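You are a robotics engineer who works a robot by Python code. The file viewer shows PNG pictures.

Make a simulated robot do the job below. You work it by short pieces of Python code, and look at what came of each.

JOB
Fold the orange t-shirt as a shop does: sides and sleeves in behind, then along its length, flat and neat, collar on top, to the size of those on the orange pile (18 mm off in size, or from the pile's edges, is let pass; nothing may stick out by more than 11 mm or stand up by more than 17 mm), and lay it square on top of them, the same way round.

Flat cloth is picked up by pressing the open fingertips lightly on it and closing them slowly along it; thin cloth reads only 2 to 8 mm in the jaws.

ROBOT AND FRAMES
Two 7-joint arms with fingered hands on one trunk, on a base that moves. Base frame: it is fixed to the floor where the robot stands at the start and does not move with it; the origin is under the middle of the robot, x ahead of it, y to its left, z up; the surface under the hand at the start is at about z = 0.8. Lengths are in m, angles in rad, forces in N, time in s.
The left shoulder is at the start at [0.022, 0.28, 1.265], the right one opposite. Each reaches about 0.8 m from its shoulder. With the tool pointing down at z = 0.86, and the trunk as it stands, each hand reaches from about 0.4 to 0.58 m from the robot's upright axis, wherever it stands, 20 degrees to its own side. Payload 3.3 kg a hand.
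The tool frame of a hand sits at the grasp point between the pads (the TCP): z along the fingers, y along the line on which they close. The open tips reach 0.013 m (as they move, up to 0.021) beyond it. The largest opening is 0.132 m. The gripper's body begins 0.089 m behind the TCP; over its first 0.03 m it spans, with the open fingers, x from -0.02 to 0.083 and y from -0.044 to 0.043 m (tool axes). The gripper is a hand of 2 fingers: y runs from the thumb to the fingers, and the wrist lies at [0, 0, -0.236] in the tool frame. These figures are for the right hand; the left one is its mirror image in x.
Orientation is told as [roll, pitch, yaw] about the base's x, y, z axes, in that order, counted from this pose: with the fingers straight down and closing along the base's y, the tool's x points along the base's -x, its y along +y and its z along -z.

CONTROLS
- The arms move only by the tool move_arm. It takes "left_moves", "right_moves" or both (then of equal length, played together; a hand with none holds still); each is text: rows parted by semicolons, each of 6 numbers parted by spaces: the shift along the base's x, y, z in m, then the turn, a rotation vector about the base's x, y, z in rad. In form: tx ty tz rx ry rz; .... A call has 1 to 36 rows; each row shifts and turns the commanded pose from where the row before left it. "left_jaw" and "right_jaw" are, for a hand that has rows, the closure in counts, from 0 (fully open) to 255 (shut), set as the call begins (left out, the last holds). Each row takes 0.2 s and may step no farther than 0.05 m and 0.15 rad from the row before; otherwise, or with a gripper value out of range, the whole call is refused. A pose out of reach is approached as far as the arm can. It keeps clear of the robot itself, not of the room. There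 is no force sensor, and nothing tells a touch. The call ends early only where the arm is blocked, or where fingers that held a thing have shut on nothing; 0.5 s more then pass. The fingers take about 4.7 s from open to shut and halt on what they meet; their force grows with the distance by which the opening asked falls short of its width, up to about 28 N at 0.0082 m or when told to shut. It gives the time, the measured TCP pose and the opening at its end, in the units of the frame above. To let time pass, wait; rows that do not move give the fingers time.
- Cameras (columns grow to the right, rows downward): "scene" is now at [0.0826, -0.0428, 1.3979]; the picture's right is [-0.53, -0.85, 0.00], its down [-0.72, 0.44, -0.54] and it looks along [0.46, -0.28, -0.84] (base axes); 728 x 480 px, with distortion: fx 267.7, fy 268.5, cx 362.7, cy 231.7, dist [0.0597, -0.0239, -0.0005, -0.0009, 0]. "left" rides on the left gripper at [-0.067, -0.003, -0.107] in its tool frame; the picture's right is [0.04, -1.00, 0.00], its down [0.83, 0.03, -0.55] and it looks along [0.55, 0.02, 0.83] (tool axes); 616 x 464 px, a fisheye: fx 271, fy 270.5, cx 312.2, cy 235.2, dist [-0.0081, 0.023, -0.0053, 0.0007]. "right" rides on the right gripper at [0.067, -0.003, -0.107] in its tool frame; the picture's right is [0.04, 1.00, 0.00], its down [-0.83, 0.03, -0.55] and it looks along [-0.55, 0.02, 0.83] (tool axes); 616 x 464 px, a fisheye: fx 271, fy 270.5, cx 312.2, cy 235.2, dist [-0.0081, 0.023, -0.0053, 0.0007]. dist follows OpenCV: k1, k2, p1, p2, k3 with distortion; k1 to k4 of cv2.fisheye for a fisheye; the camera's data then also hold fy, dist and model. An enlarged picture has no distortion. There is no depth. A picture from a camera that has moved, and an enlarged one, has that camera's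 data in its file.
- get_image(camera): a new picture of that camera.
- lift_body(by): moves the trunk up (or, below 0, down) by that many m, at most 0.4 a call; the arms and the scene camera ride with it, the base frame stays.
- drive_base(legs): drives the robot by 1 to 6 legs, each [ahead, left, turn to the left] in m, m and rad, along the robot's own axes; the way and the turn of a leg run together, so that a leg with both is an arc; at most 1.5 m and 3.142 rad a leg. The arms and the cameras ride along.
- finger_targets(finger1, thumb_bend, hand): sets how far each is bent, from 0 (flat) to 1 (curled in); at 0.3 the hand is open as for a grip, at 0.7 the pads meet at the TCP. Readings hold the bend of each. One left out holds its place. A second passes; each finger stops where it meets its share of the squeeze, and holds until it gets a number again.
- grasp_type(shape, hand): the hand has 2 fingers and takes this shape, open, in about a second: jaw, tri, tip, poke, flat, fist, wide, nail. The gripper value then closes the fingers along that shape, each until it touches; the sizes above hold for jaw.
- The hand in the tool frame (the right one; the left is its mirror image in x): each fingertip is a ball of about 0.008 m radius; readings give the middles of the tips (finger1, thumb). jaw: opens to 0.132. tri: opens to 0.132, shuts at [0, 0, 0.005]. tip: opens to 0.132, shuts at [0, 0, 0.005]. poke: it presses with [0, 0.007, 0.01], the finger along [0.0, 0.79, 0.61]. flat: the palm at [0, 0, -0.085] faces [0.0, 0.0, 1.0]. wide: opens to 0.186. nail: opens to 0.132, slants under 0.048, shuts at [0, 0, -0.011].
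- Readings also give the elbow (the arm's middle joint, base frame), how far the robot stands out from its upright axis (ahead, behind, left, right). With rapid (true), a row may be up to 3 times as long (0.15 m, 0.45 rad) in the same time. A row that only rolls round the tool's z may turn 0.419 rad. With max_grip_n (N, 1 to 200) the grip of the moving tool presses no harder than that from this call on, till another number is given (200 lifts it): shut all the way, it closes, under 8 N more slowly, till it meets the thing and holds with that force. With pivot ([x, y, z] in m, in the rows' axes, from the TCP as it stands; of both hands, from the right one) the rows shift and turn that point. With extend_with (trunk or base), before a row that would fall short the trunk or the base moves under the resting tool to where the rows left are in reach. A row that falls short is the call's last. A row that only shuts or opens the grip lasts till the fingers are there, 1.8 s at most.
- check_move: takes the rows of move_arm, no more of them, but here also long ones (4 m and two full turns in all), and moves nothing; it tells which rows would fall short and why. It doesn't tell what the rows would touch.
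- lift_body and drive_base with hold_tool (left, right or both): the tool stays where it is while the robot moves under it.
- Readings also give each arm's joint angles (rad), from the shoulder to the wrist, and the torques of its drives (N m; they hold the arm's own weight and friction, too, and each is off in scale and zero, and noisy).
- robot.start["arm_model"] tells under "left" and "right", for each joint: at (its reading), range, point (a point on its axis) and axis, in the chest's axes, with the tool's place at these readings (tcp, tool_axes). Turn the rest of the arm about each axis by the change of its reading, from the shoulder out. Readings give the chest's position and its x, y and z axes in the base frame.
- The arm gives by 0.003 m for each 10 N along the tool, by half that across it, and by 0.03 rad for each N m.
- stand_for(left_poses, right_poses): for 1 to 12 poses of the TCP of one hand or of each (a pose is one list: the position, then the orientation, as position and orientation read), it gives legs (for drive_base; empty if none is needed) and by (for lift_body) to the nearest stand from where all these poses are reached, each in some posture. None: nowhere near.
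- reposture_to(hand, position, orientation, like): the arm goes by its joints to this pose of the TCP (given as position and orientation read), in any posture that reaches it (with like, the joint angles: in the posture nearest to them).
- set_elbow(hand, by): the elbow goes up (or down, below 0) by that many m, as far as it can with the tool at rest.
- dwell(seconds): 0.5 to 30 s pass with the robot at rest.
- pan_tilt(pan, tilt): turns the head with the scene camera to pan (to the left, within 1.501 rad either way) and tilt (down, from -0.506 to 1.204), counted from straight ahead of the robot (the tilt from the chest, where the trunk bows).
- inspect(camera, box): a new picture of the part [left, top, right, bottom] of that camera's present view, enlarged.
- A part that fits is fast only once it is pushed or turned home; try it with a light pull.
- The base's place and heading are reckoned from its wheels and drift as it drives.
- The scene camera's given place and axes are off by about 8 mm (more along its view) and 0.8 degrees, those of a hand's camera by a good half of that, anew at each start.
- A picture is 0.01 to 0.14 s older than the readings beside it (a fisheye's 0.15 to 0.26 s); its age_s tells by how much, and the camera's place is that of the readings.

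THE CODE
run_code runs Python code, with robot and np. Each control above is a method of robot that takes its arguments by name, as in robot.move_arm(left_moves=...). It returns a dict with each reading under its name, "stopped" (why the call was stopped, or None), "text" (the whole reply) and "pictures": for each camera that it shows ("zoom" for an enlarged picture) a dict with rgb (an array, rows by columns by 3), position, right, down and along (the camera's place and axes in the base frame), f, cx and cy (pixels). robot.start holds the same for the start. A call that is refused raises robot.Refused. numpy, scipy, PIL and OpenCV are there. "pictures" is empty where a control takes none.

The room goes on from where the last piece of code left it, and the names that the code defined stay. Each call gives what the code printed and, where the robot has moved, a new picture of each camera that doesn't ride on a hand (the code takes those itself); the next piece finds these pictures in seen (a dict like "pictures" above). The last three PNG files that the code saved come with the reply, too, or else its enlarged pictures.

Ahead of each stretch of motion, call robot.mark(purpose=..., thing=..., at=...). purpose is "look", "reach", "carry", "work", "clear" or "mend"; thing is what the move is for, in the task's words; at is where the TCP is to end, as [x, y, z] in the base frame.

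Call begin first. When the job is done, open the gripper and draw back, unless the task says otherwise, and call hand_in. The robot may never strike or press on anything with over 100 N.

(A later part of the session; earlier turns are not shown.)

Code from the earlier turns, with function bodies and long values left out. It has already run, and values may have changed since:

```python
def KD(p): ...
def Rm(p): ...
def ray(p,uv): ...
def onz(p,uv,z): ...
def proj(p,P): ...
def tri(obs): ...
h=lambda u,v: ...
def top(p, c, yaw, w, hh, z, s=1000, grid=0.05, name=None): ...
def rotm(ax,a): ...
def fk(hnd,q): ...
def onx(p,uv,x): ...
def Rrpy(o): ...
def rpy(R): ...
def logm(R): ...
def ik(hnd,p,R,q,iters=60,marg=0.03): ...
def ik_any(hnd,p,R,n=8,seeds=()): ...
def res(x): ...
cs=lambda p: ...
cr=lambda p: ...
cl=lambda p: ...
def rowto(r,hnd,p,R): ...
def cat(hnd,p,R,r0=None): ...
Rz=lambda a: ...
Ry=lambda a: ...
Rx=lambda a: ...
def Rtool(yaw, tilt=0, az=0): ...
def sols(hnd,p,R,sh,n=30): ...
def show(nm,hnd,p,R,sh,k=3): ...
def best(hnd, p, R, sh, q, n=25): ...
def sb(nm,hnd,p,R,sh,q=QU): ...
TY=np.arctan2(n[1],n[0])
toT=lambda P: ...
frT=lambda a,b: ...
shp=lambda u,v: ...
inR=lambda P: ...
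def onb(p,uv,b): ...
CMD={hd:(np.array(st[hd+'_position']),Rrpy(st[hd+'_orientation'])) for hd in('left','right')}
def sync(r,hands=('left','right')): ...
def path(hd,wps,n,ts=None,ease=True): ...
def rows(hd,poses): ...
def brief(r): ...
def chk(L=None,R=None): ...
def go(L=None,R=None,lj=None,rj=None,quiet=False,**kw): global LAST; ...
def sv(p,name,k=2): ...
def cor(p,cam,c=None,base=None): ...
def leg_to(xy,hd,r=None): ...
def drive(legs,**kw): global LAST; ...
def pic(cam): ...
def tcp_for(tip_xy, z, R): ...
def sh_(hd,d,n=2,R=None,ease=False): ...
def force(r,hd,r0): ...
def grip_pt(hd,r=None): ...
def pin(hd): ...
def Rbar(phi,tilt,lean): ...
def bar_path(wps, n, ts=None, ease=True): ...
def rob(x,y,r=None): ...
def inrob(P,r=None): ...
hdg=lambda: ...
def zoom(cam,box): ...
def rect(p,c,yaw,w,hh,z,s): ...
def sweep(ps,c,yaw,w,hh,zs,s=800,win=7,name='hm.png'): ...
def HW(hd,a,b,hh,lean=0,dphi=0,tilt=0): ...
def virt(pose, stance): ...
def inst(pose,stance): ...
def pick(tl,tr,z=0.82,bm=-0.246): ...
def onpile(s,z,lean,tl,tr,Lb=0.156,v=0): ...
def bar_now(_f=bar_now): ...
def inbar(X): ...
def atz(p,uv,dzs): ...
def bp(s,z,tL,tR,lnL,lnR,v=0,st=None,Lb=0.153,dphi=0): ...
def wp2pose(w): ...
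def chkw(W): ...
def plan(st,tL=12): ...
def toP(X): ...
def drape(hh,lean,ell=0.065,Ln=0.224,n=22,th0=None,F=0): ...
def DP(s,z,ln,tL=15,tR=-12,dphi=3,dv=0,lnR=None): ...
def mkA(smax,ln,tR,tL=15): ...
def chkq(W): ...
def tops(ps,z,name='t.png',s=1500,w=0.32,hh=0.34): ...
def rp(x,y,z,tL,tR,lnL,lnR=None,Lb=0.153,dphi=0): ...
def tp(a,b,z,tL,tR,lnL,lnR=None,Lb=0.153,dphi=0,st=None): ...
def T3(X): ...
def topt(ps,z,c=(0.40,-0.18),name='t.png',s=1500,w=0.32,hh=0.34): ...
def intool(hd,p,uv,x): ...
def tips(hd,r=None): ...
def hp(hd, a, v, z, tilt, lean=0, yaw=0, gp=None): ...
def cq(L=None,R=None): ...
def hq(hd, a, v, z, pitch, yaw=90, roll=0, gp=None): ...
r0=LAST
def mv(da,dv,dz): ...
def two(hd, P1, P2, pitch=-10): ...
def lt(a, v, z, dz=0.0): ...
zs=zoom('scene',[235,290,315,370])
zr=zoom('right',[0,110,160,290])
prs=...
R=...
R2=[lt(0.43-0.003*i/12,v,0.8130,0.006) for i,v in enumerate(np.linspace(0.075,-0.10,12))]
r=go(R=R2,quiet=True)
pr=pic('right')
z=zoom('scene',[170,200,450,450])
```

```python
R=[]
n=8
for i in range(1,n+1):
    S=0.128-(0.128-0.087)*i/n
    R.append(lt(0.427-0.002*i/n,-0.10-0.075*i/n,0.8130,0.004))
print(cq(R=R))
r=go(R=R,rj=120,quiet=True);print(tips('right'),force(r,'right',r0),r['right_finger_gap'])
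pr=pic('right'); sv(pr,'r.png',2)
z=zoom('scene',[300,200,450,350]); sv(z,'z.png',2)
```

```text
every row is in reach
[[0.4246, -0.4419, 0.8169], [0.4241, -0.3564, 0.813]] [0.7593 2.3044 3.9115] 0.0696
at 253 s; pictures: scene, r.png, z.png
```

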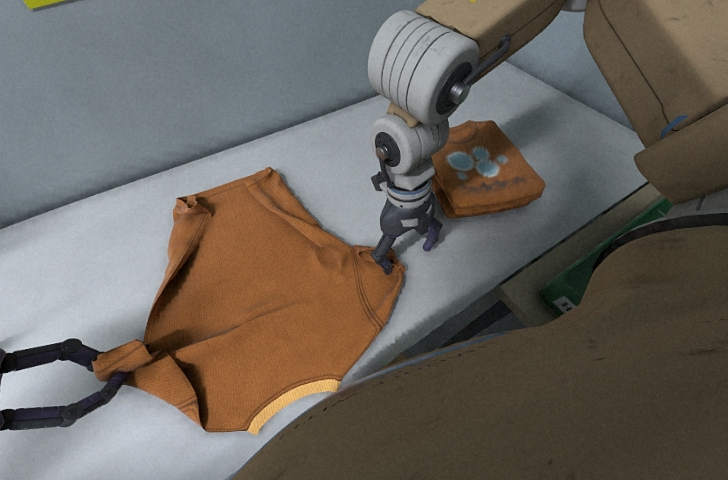

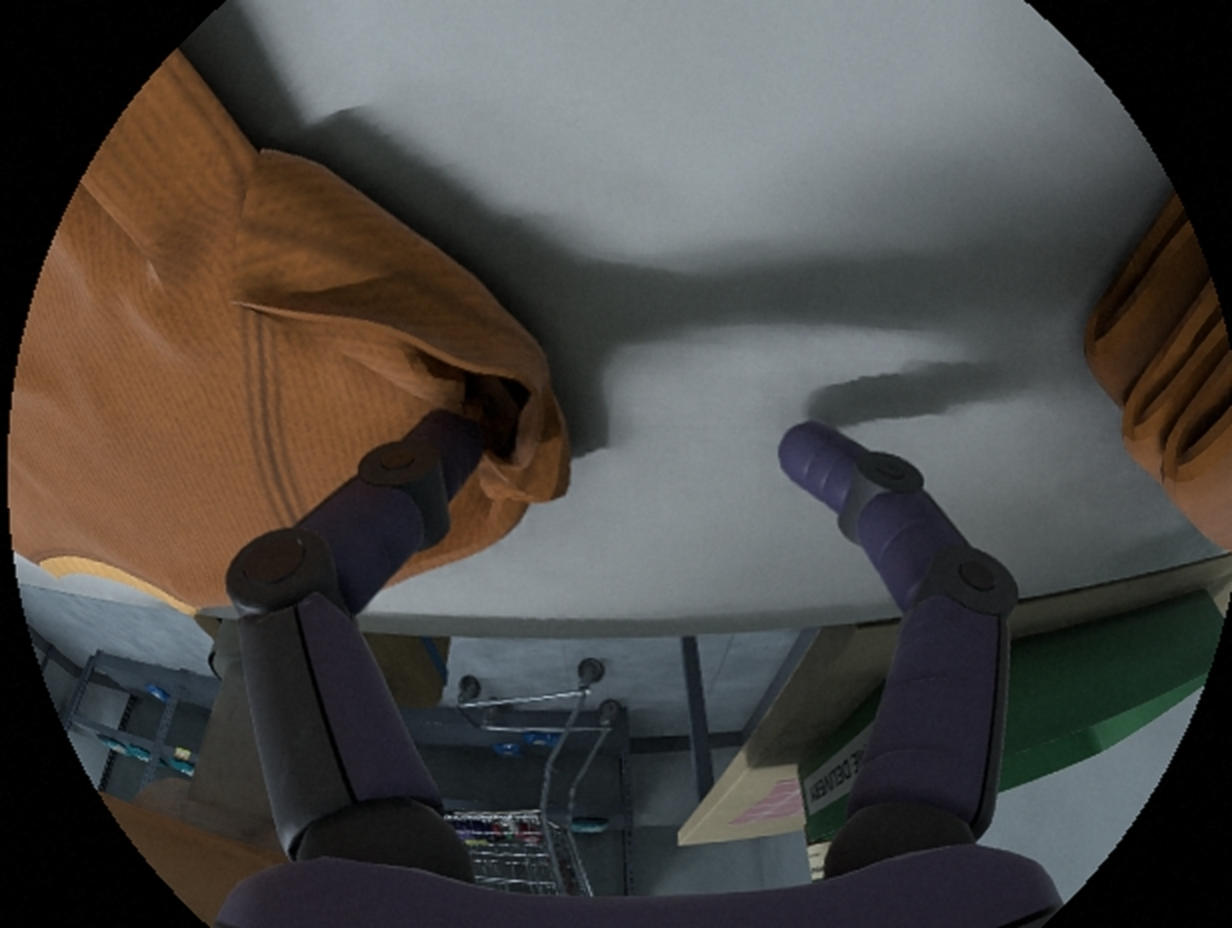

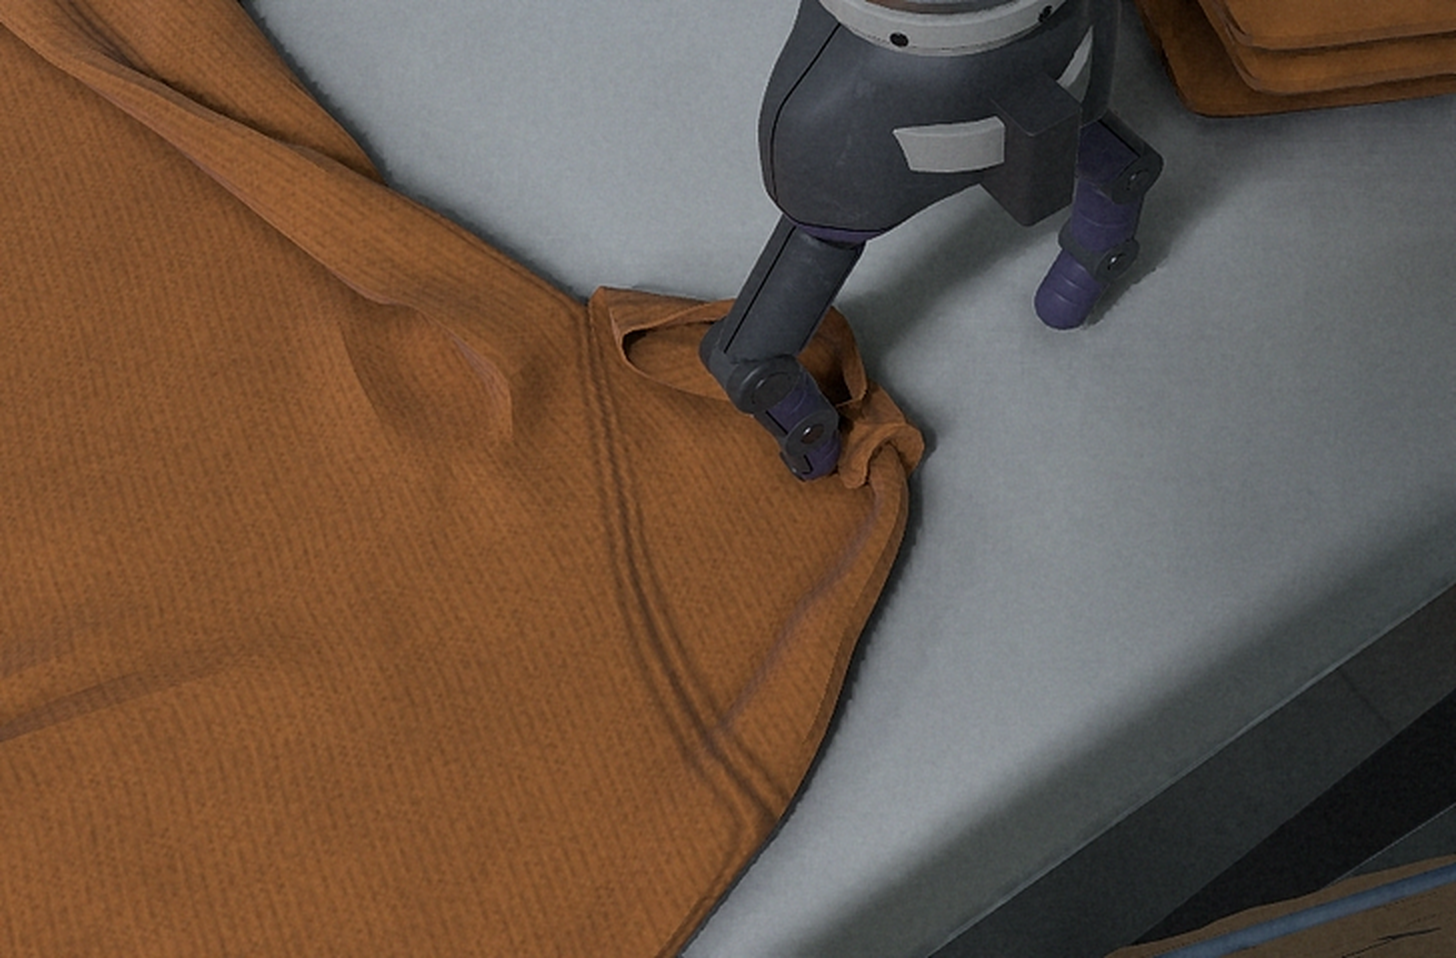

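```python
S=0.087
R=[lt(0.425+0.008*i/4,-0.175-0.035*i/4,0.8130,0.004) for i in range(1,5)]
r=go(R=R,quiet=True);print(tips('right'),force(r,'right',r0),r['right_finger_gap'])
pr=pic('right'); sv(pr,'r.png',2)
z=zoom('scene',[340,210,440,310]); sv(z,'z.png',2)
```

```text
[[0.4328, -0.4766, 0.8169], [0.4323, -0.3911, 0.813]] [1.0182 2.3203 4.5173] 0.0696
at 258 s; pictures: scene, r.png, z.png
```

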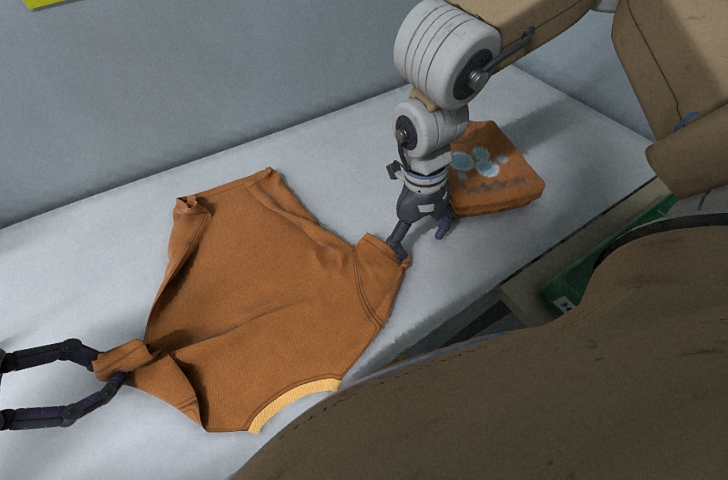

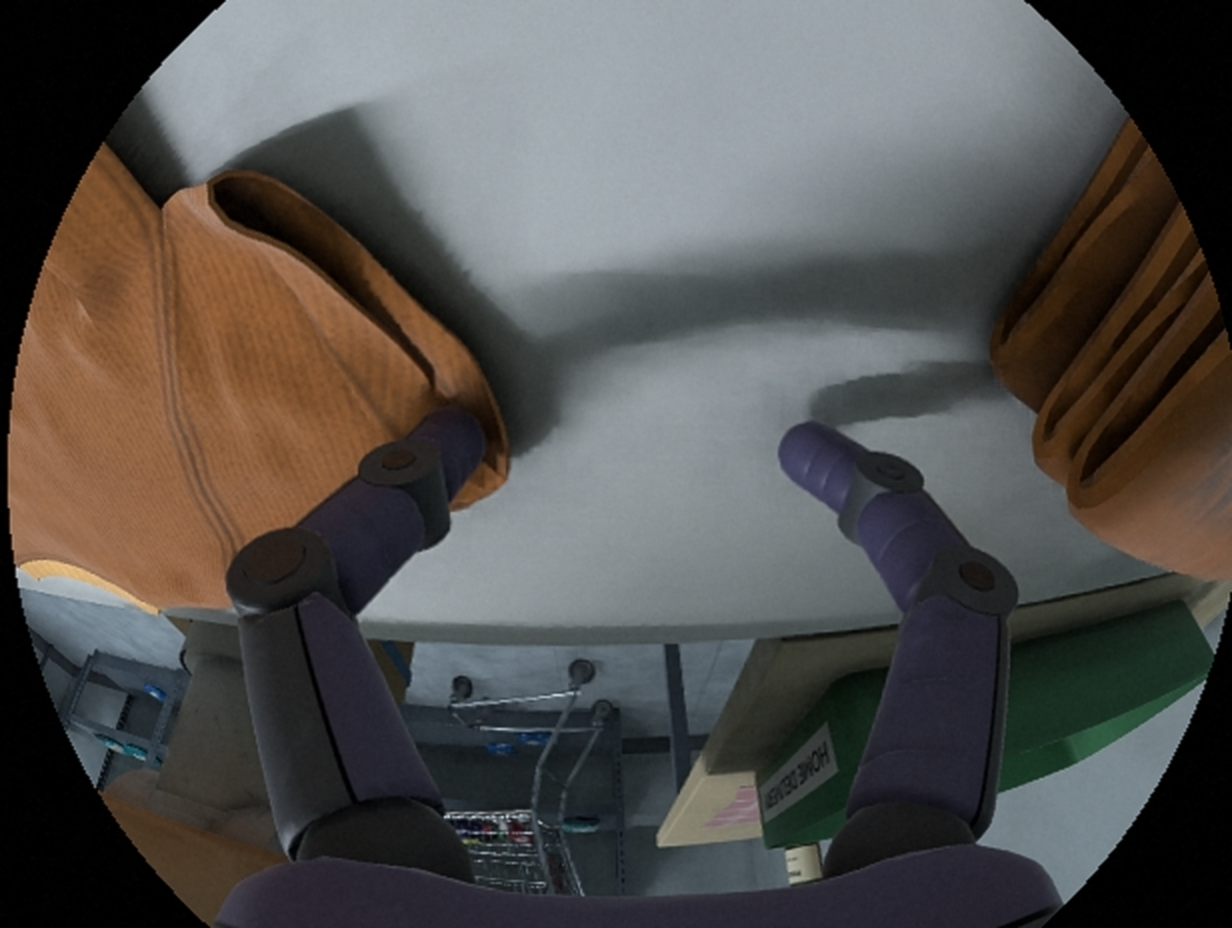

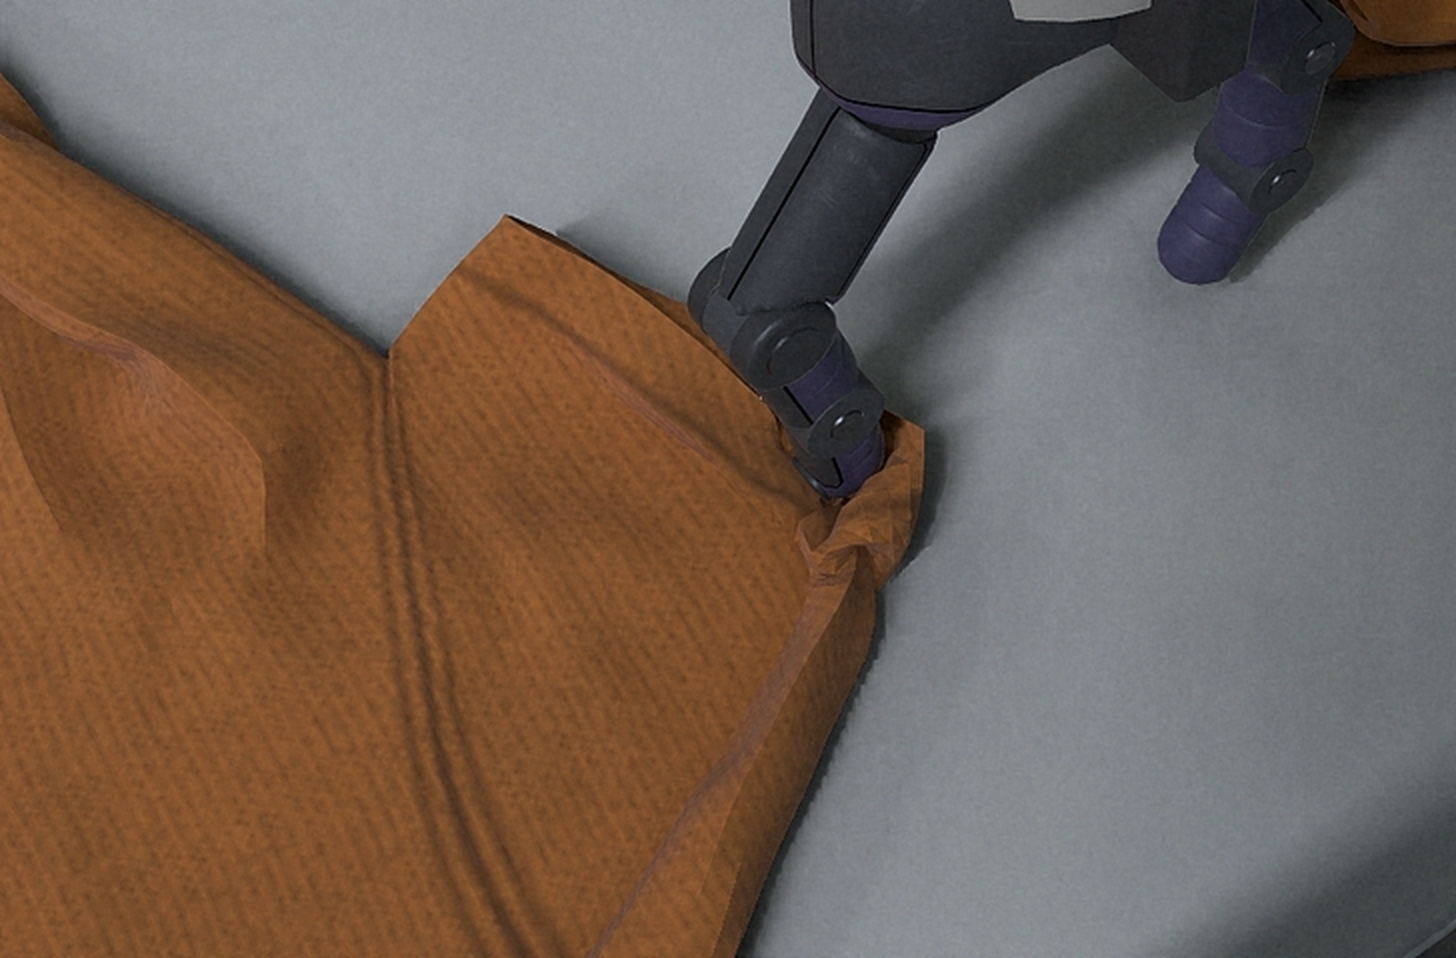

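```python
R=[lt(0.427,-0.209,0.8130,0.002),lt(0.422,-0.213,0.8130,0.001),lt(0.421,-0.221,0.8128,0.0)]
r=go(R=R,quiet=True);print(tips('right'),force(r,'right',r0),r['right_finger_gap'])
pr=pic('right'); sv(pr,'r.png',2)
z=zoom('scene',[360,225,440,305]); sv(z,'z.png',2)
```

```text
[[0.4214, -0.488, 0.8124], [0.4209, -0.4024, 0.8125]] [1.3835 1.6432 4.3937] 0.0692
at 263 s; pictures: scene, r.png, z.png
```

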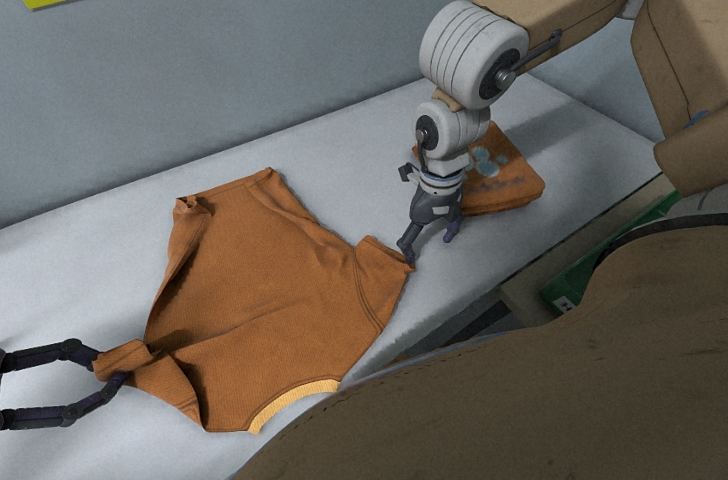

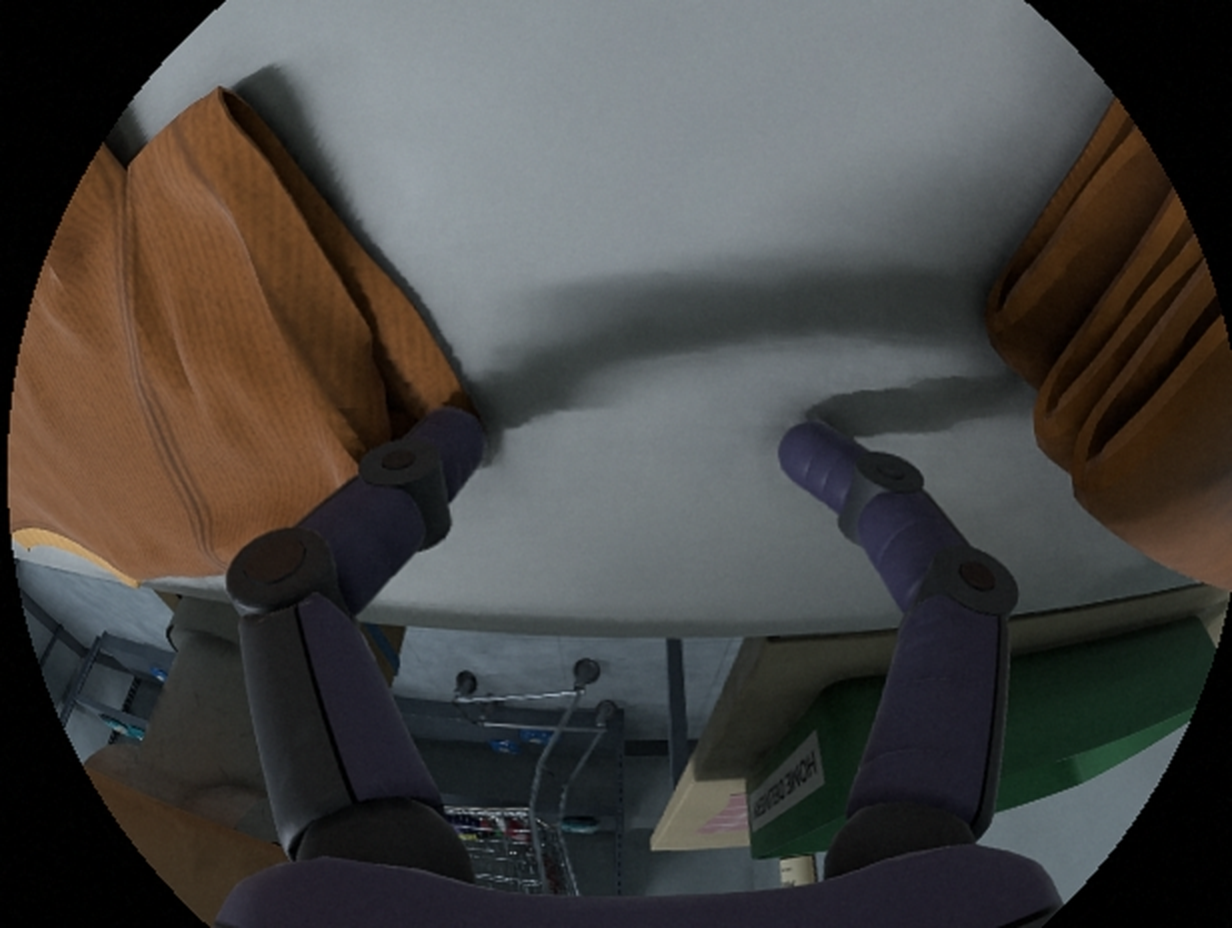

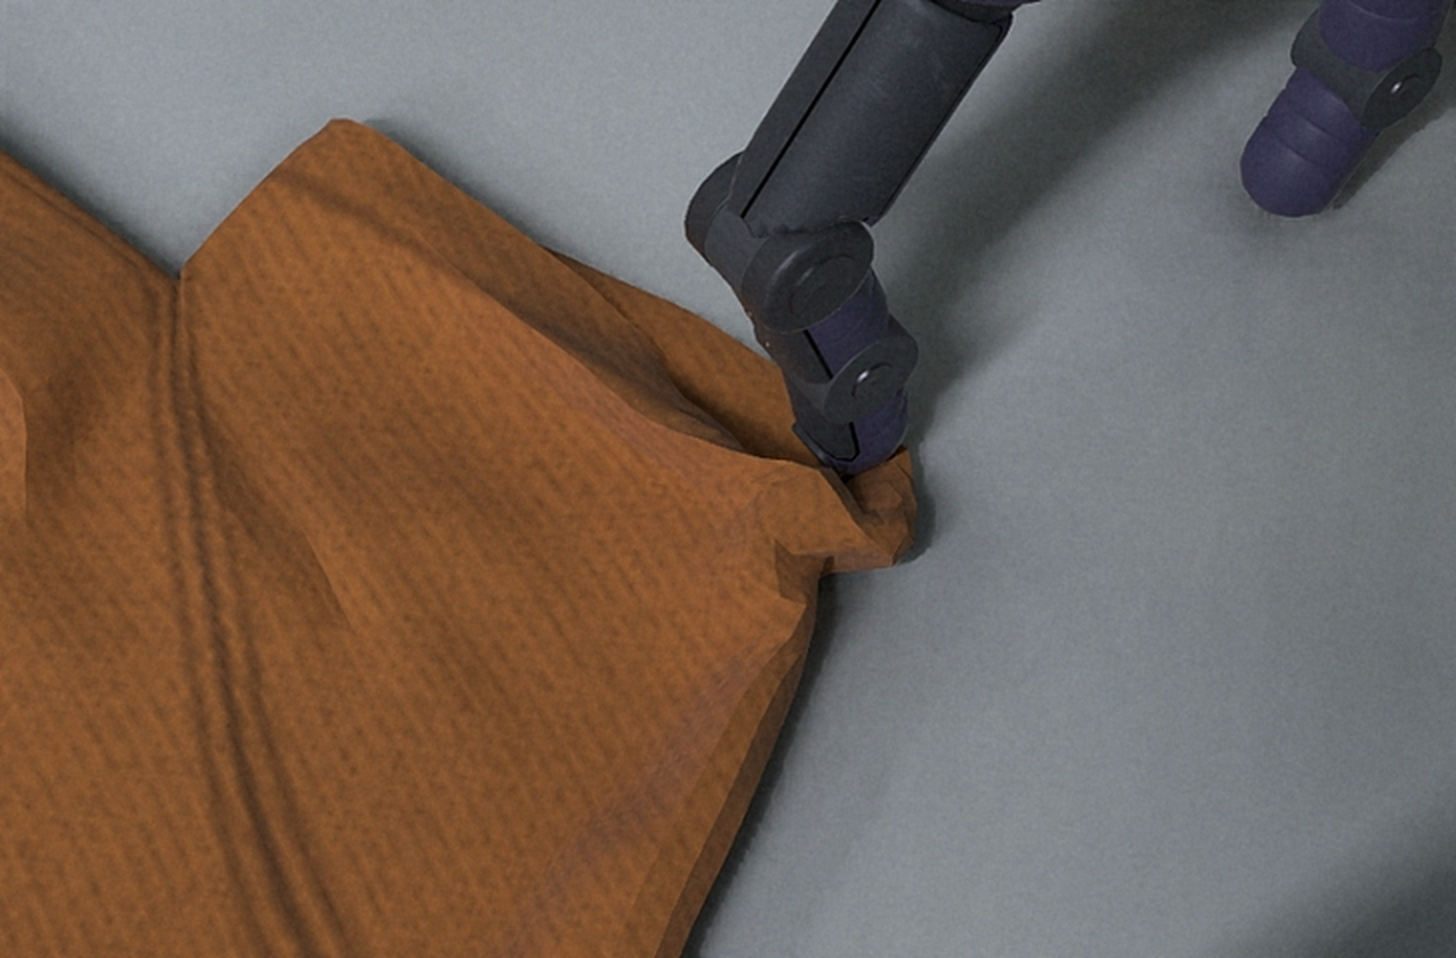

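```python
for nm,uv,zz in [('tip out',(910,500),0.812),('tip near',(895,565),0.812),('crumple top',(810,500),0.82),('topline',(815,600),0.808),('topline2',(700,955),0.806),('underarm',(340,120),0.812),('armpit',(182,278),0.806),('fingertip ball',(872,432),0.8125)]:
    t_=T3(onz(z,h(*uv),zz));print(nm,round(t_[0],4),round(t_[1]+0.18,4))
top(z,frT(0.44,-0.37),TY,0.16,0.16,0.812,s=6000,grid=0.01,name='t.png')
z=zoom('scene',[140,150,450,450])
top(z,frT(0.55,-0.18),TY,0.56,0.54,0.806,s=2000,grid=0.05,name='t2.png')
```

```text
Traceback (most recent call last):
  File "code159", line 2, in <module>
    t_=T3(onz(z,h(*uv),zz));print(nm,round(t_[0],4),round(t_[1]+0.18,4))
  File "code100", line 1, in T3
    def T3(X):return np.r_[toT(X[:2]),X[2]]
                                      ~^^^
IndexError: index 2 is out of bounds for axis 0 with size 1
at 263 s; pictures: none, as the robot has not moved
```

```python
def av(p,u,v,zz):
    t_=T3(np.ravel(onz(p,h(u,v),zz)));return round(float(t_[0]),4),round(float(t_[1]+0.18),4)
for nm,uv,zz in [('tip out',(910,500),0.812),('tip near',(895,565),0.812),('crumple top',(810,500),0.82),('topline',(815,600),0.808),('topline2',(700,955),0.806),('underarm',(340,120),0.812),('armpit',(182,278),0.806),('fingertip ball',(872,432),0.8125),('other ball',(1282,178),0.8124)]:
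    print(nm,av(z,*uv,zz))
z=zoom('scene',[140,150,450,450])
top(z,frT(0.55,-0.18),TY,0.56,0.54,0.806,s=2000,grid=0.05,name='t2.png')
```

```text
tip out (0.4047, -0.2209)
tip near (0.3973, -0.2126)
crumple top (0.4099, -0.2049)
topline (0.4, -0.2007)
topline2 (0.3651, -0.156)
underarm (0.506, -0.1823)
armpit (0.4967, -0.1474)
fingertip ball (0.4166, -0.2225)
other ball (0.4197, -0.3055)
at 265 s; pictures: t2.png
```

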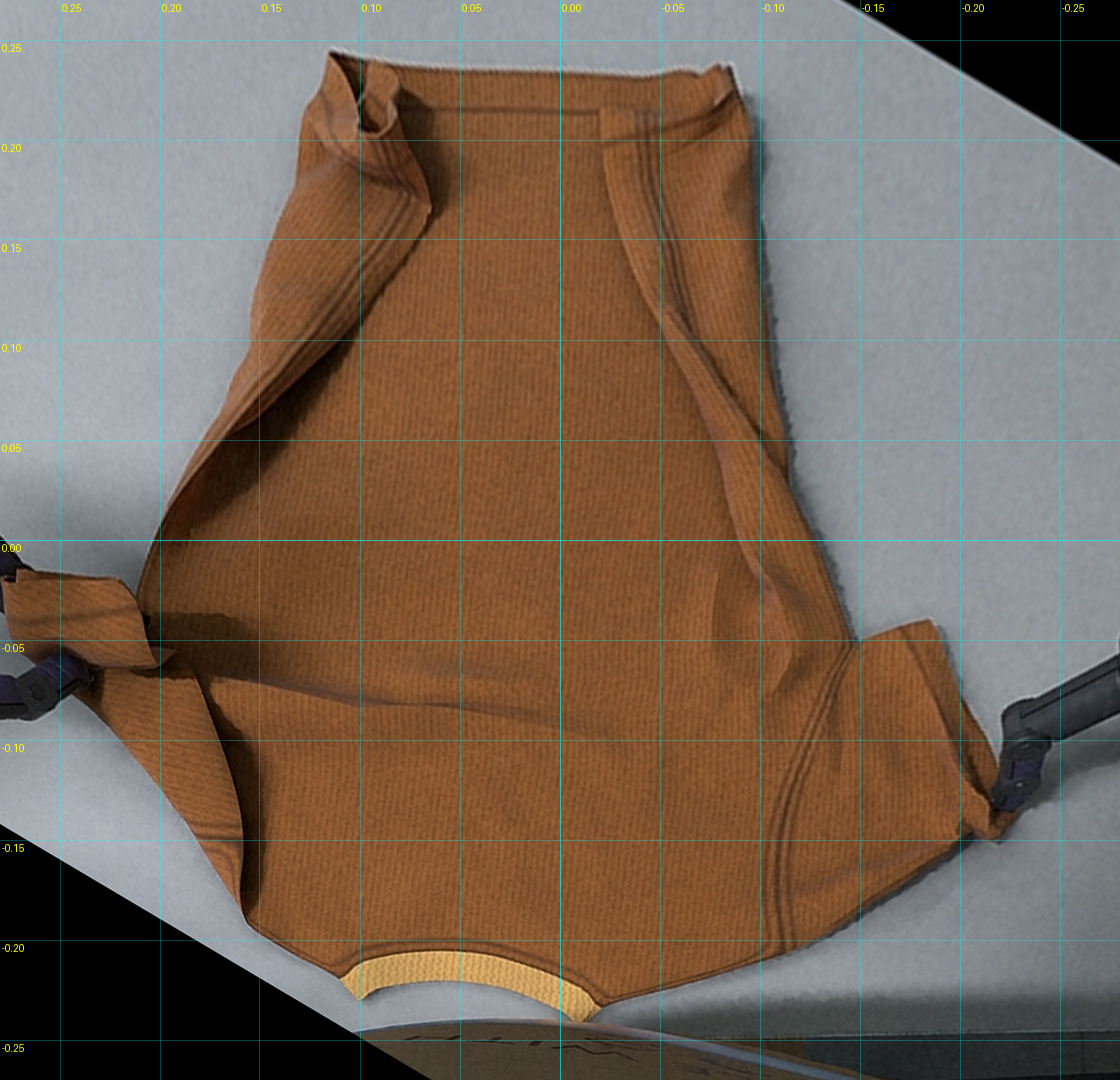

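```python
w0,j0=two('right',(0.4095,-0.236,0.8110),(0.4085,-0.190,0.8132))
S=0.08;wa=lt(0.42,-0.221,0.832,0.0);S=0.055;wb=lt(0.41,-0.192,0.832,-0.002)
R=path('right',[wa,wb,w0],8)
robot.mark(purpose='reach',thing='right sleeve of the orange t-shirt',at=[float(x) for x in w0[0]])
r=go(R=R,rj=j0,quiet=True);print(tips('right'),r['right_finger_gap'],j0)
pr=pic('right'); sv(pr,'r.png',2)
z=zoom('scene',[360,225,440,305]); sv(z,'z.png',2)
```

```text
[[0.4092, -0.4155, 0.8107], [0.4086, -0.3701, 0.8142]] 0.0292 199
at 267 s; pictures: scene, r.png, z.png
```

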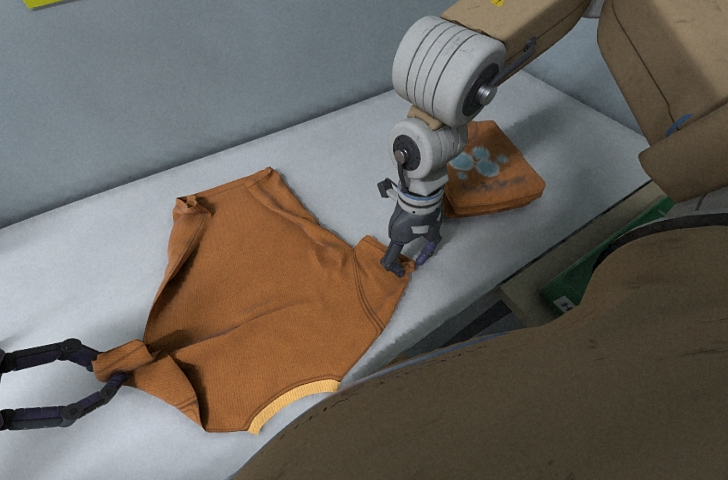

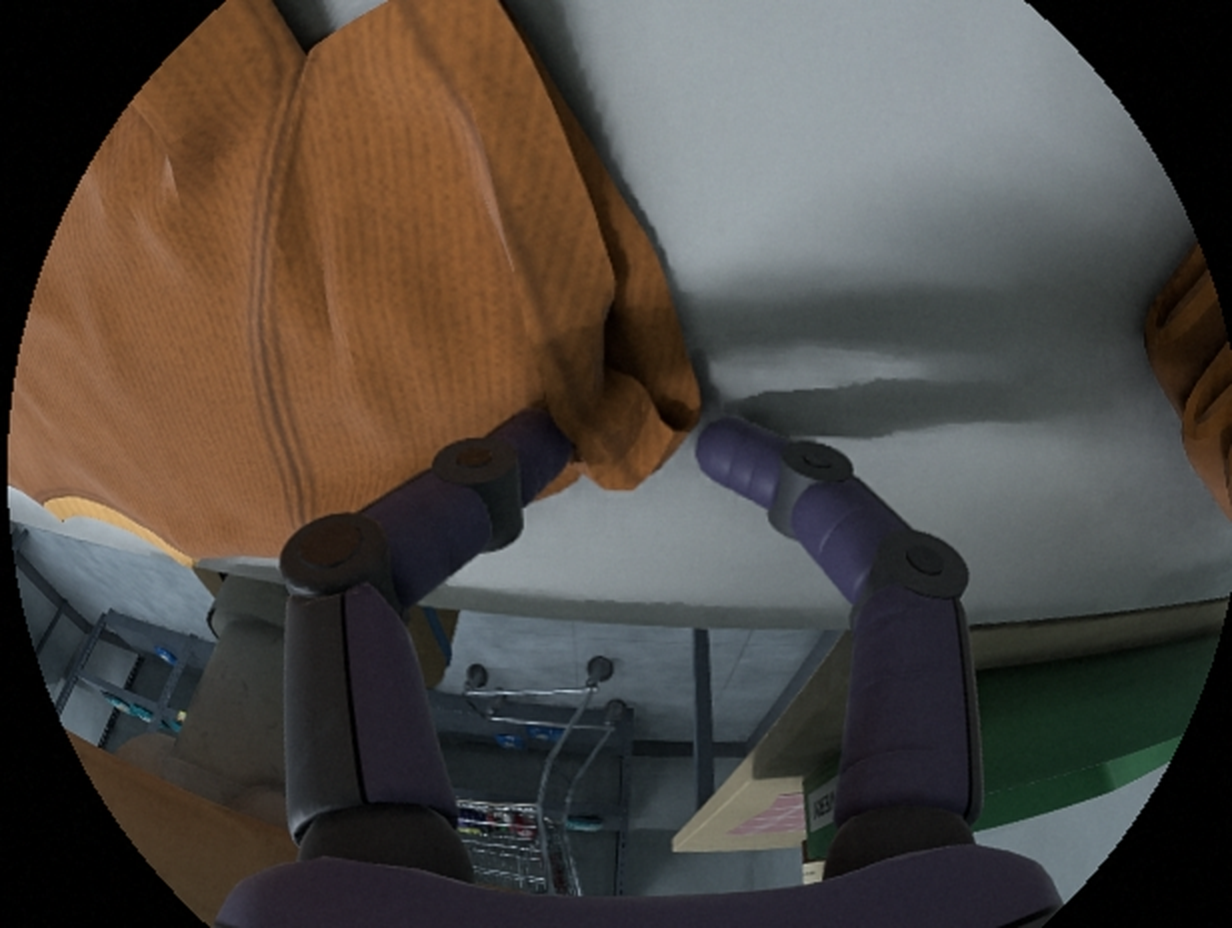

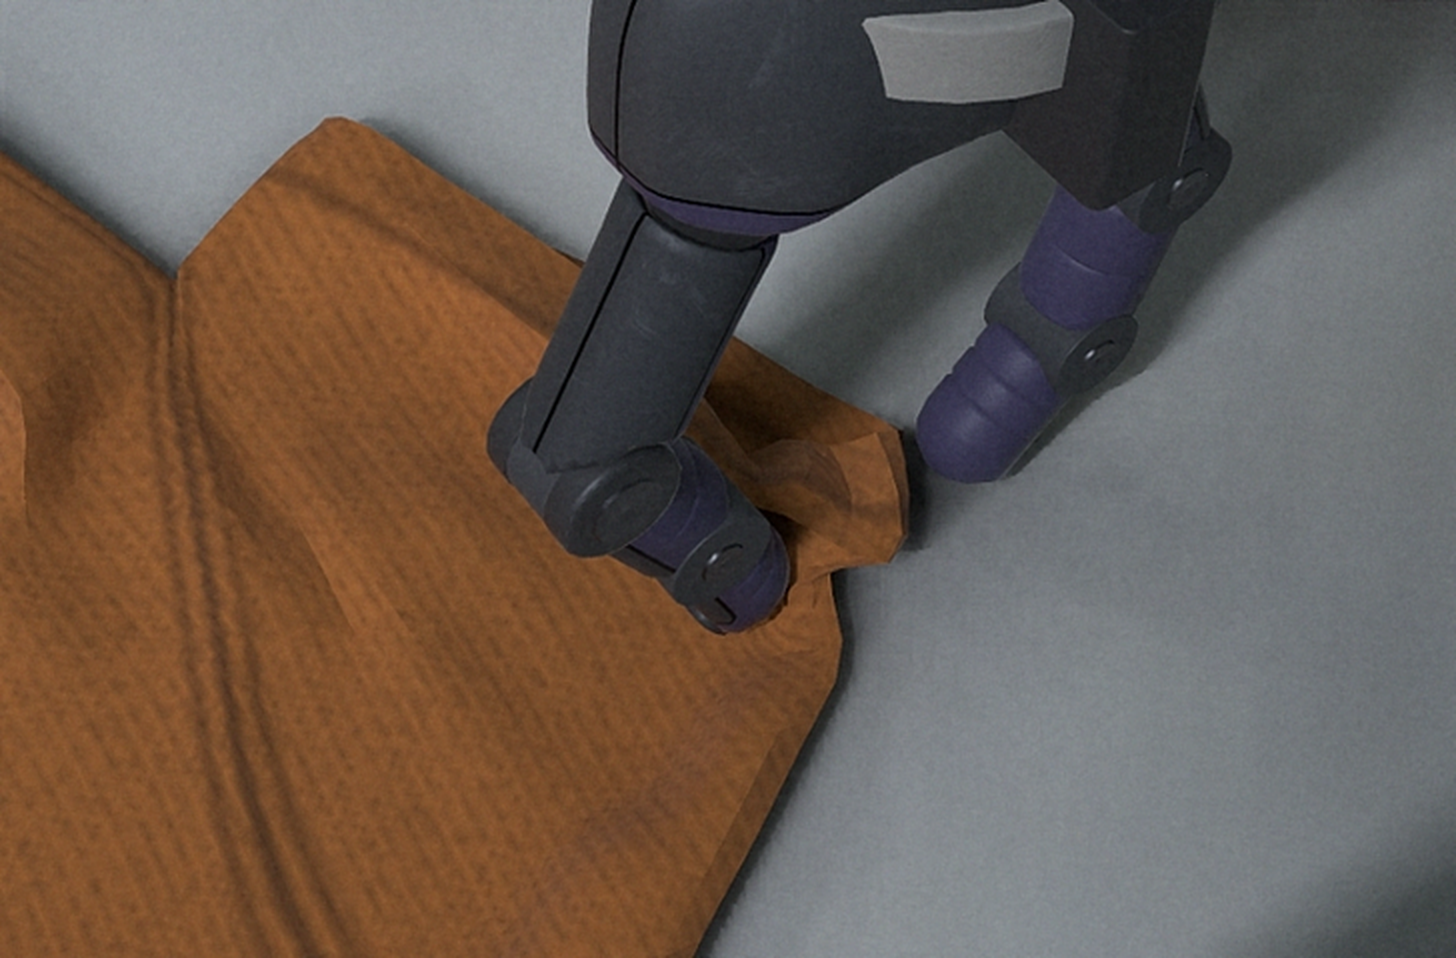

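```python
r=go(R=path('right',[hq('right',0.409,-0.214,0.8118,-10,90,-1)],5),rj=255,quiet=True,max_grip_n=8)
print(tips('right'),r['right_finger_gap'],r['right_fingertips'])
if np.ptp(np.array(r['right_fingertips'])[:,1])>0.026:
    r=go(R=[CMD['right']]*3,quiet=True);print(tips('right'),r['right_finger_gap'])
W=[hq('right',0.41,-0.195,0.838,-10,90,-3),hq('right',0.415,-0.09,0.868,-10,89,-12),hq('right',0.424,0.055,0.846,-10,88,-24)]
R=path('right',W,15,ts=[0.18,0.55,1])
print(cq(R=R))
robot.mark(purpose='work',thing='right side and sleeve of the orange t-shirt',at=[float(x) for x in W[-1][0]])
r=go(R=R,quiet=True);print(tips('right'),r['right_finger_gap'])
pr=pic('right'); sv(pr,'r.png',2)
z=zoom('scene',[140,150,450,450]); sv(z,'z.png',2)
top(z,frT(0.55,-0.18),TY,0.5,0.54,0.808,s=2000,grid=0.05,name='t.png')
```

```text
[[0.4084, -0.4022, 0.8101], [0.4089, -0.3854, 0.8109]] 0.0 [[0.0002, 0.008, 0.0069], [0.0006, -0.0088, 0.0063]]
every row is in reach
[[0.4236, -0.131, 0.8407], [0.4247, -0.1159, 0.8479]] 0.0
at 273 s; pictures: scene, r.png, z.png, t.png
```

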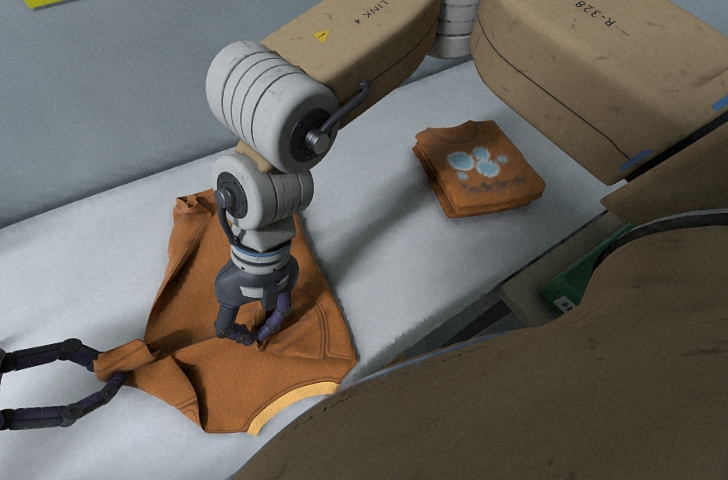

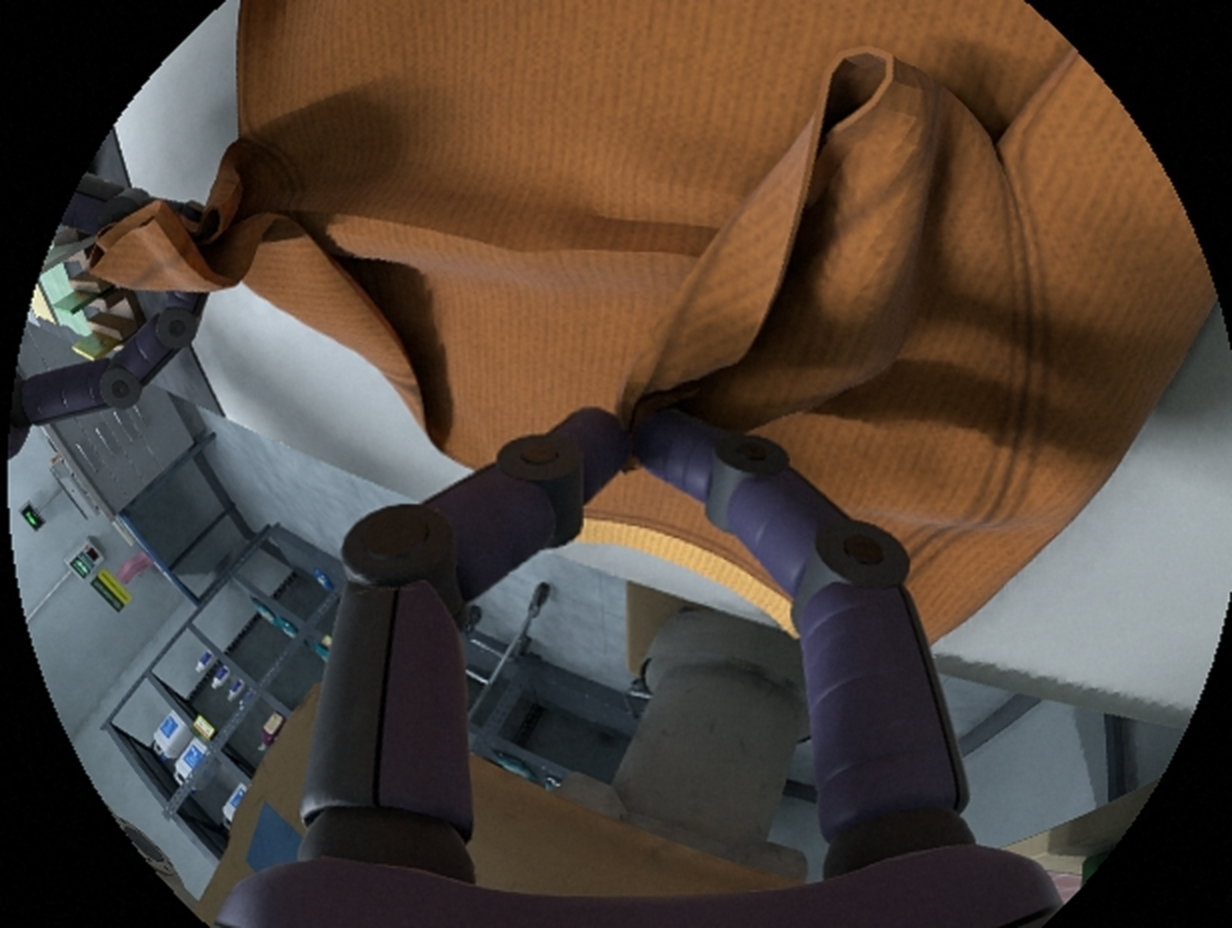

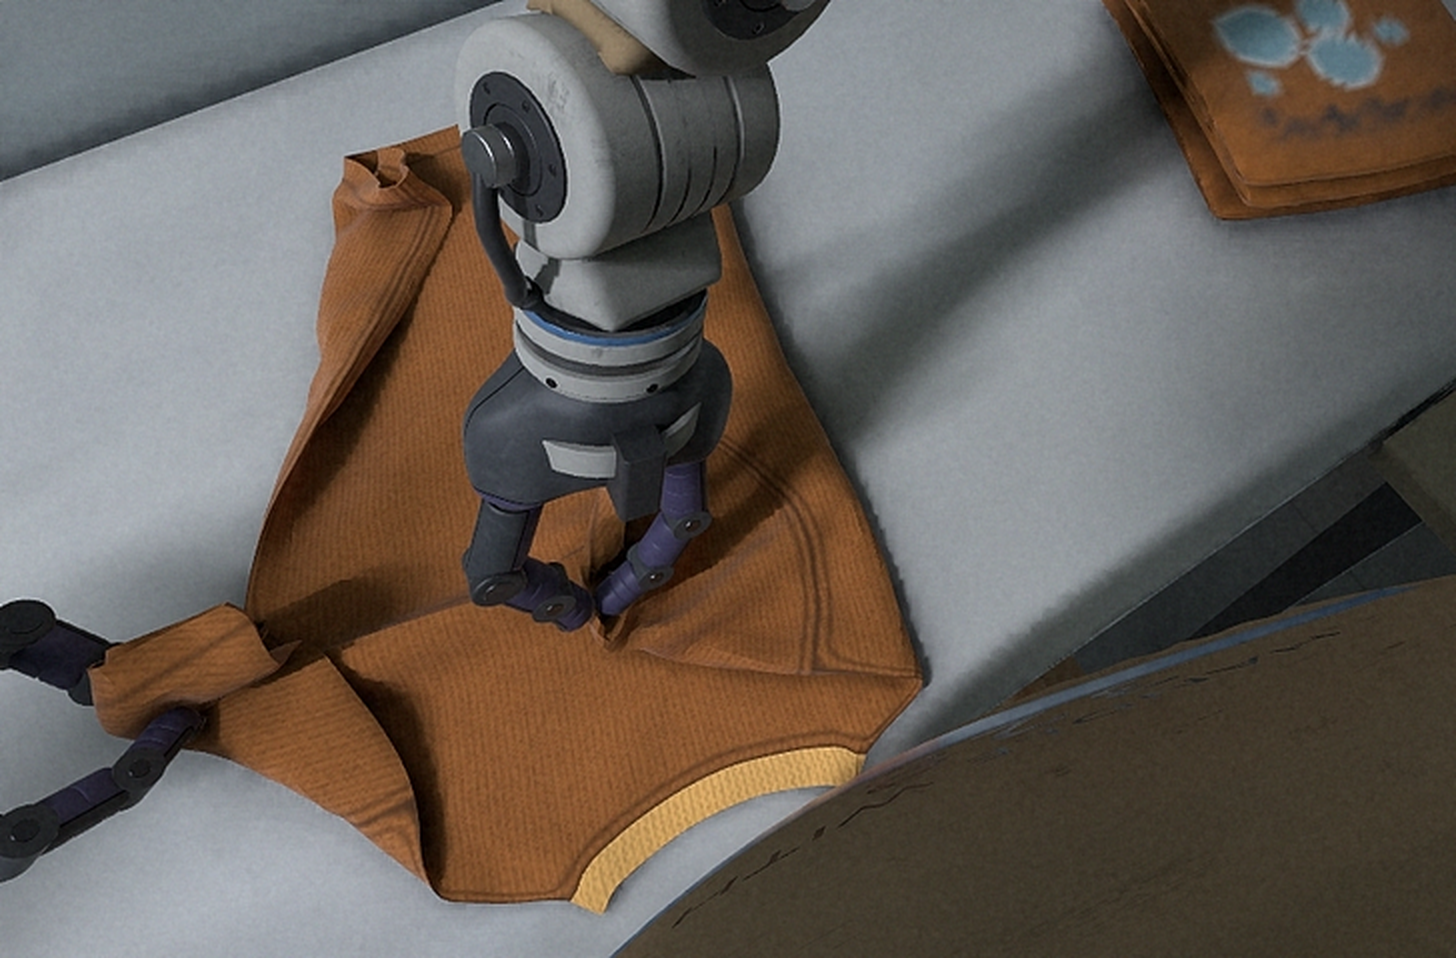

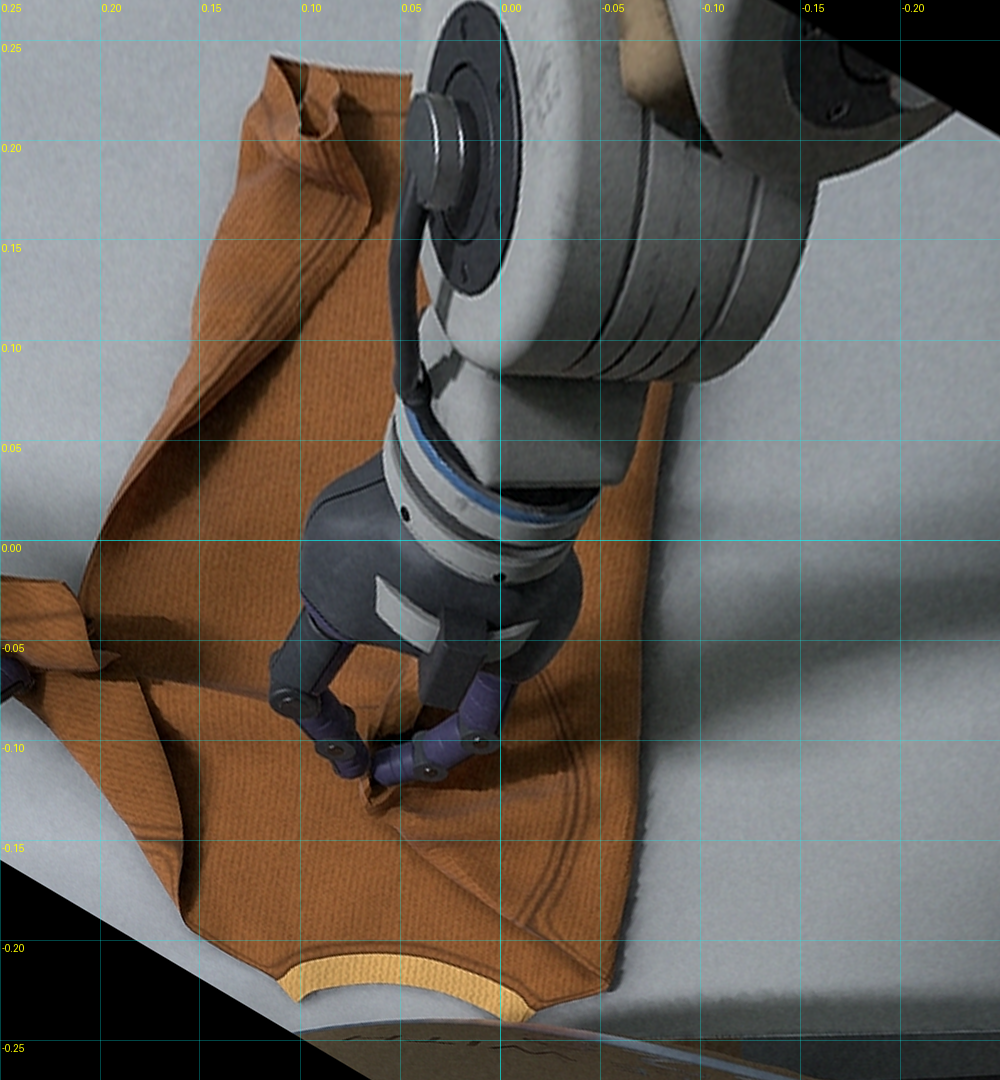

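```python
W=[hq('right',0.423,0.072,0.835,-10,88,-30),hq('right',0.422,0.083,0.8215,-10,88,-34)]
R=path('right',W,5)
print(cq(R=R))
r=go(R=R,quiet=True);print(tips('right'),r['right_finger_gap'])
pr=pic('right'); sv(pr,'r.png',2)
z=zoom('scene',[190,250,370,410]); sv(z,'z.png',2)
```

```text
every row is in reach
[[0.421, -0.1024, 0.8145], [0.4221, -0.0888, 0.8242]] 0.0
at 278 s; pictures: scene, r.png, z.png
```

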